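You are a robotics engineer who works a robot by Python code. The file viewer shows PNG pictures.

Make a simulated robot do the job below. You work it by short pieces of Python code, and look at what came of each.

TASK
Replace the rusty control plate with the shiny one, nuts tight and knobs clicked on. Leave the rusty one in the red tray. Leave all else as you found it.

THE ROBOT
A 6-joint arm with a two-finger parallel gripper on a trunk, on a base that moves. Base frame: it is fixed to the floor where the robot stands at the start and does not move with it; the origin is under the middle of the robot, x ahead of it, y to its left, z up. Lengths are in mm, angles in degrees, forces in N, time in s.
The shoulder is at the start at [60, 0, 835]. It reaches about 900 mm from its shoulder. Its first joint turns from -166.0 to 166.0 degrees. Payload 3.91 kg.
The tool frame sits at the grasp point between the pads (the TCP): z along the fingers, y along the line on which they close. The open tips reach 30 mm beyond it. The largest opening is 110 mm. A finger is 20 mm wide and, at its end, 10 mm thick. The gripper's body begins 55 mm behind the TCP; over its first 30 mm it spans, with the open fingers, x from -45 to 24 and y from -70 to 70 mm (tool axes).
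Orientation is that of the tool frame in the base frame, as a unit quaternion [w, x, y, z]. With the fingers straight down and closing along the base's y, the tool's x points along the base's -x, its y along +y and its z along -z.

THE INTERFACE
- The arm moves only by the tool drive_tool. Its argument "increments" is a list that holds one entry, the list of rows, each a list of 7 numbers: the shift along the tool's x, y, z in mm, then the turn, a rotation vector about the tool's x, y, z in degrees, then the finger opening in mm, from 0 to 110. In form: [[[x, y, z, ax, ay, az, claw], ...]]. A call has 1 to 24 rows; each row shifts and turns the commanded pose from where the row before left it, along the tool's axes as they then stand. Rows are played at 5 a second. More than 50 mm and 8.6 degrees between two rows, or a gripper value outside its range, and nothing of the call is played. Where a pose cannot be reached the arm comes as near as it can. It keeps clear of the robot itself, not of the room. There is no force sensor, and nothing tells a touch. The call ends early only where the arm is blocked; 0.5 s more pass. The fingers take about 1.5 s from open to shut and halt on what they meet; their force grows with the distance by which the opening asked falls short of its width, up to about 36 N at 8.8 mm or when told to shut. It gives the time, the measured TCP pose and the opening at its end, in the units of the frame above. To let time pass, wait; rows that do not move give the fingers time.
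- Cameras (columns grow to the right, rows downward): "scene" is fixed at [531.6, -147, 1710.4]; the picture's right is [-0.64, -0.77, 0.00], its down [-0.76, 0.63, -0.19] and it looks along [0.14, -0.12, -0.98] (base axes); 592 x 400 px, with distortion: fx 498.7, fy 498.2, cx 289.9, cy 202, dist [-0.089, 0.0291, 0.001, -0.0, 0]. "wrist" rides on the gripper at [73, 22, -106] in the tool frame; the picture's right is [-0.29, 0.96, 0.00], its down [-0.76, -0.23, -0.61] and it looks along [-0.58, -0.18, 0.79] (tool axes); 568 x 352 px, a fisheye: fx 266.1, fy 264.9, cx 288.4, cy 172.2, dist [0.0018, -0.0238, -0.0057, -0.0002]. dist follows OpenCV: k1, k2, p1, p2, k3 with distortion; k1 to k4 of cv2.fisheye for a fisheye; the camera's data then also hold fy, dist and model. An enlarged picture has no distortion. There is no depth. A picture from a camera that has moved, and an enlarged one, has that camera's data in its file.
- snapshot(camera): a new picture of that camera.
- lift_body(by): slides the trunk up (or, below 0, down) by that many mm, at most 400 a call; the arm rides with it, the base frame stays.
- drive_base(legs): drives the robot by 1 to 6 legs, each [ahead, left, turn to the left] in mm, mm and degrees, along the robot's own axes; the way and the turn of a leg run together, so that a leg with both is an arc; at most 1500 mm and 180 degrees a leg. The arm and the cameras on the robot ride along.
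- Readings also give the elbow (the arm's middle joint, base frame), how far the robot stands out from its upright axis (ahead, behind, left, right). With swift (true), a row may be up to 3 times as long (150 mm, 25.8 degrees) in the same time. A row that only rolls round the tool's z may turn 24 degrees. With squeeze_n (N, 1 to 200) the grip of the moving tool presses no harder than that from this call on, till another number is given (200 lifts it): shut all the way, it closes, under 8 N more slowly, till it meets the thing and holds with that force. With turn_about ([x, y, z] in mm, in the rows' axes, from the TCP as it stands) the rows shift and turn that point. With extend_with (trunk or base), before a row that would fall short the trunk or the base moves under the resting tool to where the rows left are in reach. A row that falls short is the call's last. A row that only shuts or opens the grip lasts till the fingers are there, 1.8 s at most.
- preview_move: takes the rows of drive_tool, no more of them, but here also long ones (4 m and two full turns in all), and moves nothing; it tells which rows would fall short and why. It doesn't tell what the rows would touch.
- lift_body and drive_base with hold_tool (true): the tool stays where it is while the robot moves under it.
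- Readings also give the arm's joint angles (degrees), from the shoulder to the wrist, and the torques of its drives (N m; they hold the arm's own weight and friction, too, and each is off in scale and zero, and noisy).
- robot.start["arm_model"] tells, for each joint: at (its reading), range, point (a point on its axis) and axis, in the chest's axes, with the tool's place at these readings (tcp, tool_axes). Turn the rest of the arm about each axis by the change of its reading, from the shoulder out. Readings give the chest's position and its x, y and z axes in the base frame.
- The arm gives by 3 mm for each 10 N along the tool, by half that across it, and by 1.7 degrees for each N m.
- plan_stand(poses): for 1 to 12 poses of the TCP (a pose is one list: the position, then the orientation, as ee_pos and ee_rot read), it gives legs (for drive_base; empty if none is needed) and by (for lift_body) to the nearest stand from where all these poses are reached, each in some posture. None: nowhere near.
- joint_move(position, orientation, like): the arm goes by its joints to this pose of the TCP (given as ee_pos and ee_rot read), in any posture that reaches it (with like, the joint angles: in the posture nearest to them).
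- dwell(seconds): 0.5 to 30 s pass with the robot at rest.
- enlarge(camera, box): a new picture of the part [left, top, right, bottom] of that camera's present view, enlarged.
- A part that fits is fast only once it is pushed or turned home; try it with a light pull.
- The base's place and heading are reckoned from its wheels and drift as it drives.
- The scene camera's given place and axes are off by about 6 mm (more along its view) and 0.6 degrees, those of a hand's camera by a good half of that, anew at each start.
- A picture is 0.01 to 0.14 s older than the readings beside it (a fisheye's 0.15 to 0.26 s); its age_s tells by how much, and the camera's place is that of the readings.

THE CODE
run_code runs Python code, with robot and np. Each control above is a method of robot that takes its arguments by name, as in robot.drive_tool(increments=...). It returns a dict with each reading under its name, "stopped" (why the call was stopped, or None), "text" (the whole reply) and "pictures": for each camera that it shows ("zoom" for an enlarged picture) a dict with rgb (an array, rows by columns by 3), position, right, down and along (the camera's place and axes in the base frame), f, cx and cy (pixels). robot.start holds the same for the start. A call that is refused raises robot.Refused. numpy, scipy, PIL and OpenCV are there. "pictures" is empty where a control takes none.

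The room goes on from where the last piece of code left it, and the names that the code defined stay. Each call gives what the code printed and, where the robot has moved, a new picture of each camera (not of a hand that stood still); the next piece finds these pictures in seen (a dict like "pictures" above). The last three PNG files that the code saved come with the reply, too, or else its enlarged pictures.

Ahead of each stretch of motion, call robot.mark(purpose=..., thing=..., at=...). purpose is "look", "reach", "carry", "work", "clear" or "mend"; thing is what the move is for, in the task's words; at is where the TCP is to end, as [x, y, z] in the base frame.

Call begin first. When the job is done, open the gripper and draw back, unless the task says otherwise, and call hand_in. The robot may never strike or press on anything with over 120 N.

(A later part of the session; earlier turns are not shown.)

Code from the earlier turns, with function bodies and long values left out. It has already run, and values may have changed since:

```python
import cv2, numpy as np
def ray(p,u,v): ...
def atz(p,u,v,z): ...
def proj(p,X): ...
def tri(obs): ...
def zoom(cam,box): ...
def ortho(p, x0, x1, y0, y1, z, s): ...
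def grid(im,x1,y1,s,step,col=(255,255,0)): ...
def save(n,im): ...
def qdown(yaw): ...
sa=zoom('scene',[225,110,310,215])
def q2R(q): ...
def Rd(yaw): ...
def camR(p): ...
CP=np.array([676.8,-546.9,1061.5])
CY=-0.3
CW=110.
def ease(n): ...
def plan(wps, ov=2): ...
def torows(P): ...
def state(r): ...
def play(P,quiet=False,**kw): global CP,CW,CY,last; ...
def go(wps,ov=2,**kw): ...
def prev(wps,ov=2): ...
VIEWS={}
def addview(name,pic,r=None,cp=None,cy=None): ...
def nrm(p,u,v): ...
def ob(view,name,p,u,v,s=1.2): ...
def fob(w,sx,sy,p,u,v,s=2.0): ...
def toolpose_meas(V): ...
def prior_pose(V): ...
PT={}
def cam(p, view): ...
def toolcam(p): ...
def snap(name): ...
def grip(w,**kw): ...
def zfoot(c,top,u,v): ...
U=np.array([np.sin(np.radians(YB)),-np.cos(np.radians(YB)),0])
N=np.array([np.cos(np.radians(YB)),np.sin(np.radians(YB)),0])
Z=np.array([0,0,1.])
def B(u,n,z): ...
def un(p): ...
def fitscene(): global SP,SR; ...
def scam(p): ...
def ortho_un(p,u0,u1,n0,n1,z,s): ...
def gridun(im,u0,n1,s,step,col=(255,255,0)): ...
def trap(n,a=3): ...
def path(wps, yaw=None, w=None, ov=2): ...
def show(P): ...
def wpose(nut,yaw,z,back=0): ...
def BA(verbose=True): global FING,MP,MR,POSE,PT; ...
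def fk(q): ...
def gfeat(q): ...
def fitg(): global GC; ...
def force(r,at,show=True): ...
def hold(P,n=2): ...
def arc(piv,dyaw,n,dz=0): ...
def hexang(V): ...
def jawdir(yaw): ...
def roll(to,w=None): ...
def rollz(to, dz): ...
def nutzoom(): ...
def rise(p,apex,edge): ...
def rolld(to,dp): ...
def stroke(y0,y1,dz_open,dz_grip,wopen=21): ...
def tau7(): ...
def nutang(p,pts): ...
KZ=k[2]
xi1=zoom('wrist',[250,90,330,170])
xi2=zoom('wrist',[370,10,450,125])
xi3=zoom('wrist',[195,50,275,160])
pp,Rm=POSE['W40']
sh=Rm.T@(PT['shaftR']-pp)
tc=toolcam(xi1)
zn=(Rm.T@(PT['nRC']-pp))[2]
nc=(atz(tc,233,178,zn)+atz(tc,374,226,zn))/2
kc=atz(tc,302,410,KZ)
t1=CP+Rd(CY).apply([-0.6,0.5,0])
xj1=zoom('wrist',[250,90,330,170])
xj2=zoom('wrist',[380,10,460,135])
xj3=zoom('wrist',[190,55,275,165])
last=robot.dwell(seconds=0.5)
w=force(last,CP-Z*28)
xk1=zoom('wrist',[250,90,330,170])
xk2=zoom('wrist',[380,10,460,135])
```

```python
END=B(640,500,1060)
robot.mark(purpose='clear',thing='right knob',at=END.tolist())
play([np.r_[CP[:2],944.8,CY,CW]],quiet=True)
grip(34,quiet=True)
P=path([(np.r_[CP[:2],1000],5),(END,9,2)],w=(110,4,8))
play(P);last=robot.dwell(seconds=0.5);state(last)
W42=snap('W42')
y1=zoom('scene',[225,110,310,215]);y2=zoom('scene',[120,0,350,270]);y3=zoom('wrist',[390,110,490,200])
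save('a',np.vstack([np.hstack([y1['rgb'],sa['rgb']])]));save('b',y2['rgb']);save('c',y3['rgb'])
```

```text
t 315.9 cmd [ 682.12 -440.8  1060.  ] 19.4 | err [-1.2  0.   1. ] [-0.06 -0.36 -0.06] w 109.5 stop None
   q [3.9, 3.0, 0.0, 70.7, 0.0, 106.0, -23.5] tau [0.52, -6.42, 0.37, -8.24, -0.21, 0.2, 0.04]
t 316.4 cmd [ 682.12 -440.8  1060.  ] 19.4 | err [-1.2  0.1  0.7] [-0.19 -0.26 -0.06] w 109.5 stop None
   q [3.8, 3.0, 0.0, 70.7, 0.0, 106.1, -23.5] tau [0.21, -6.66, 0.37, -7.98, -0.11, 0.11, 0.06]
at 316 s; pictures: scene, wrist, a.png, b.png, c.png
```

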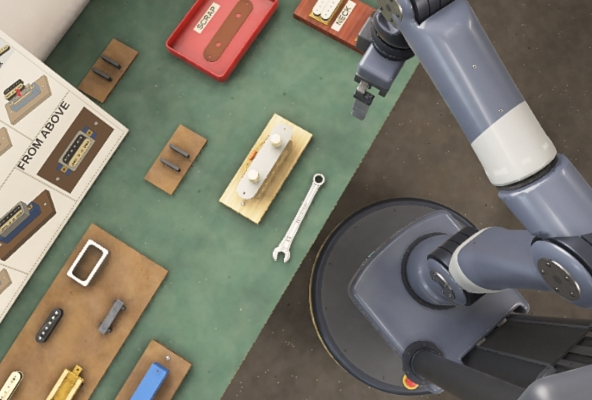

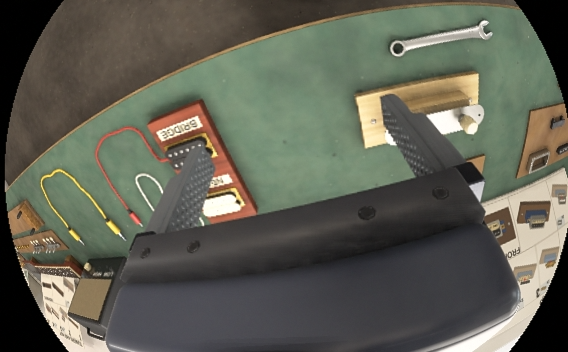

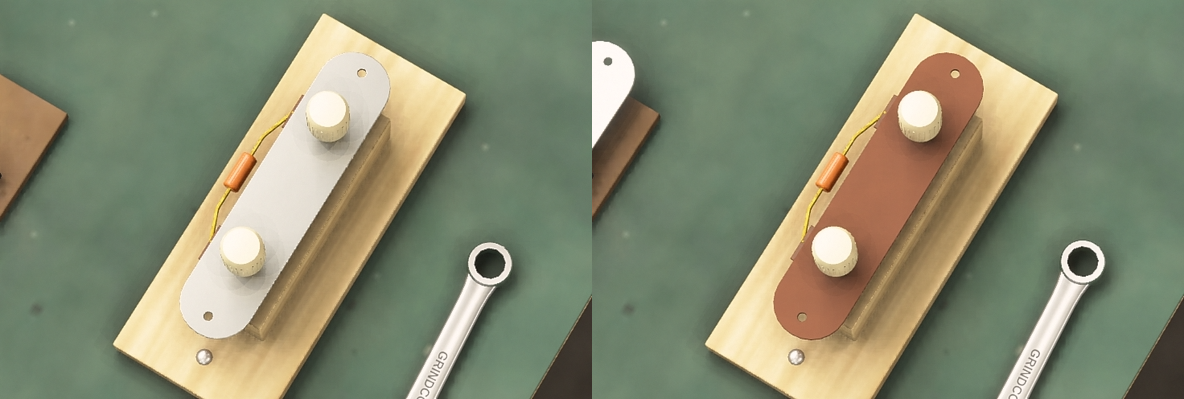

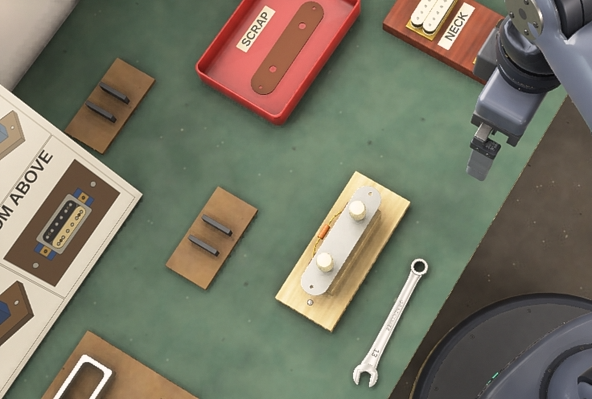

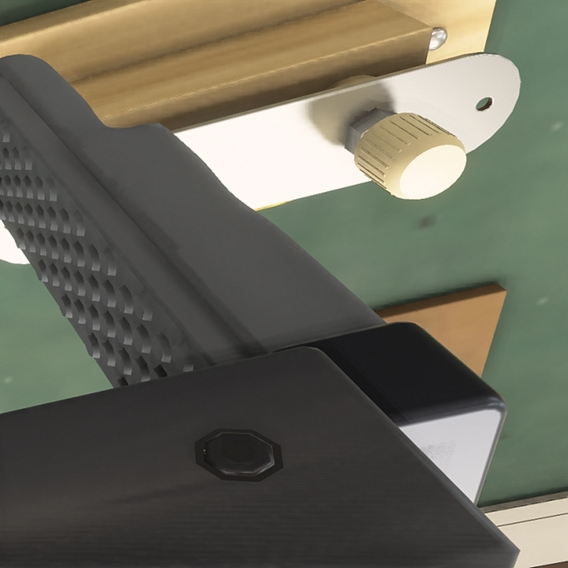

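Request:
hand_in()

```text
Handed in.
```

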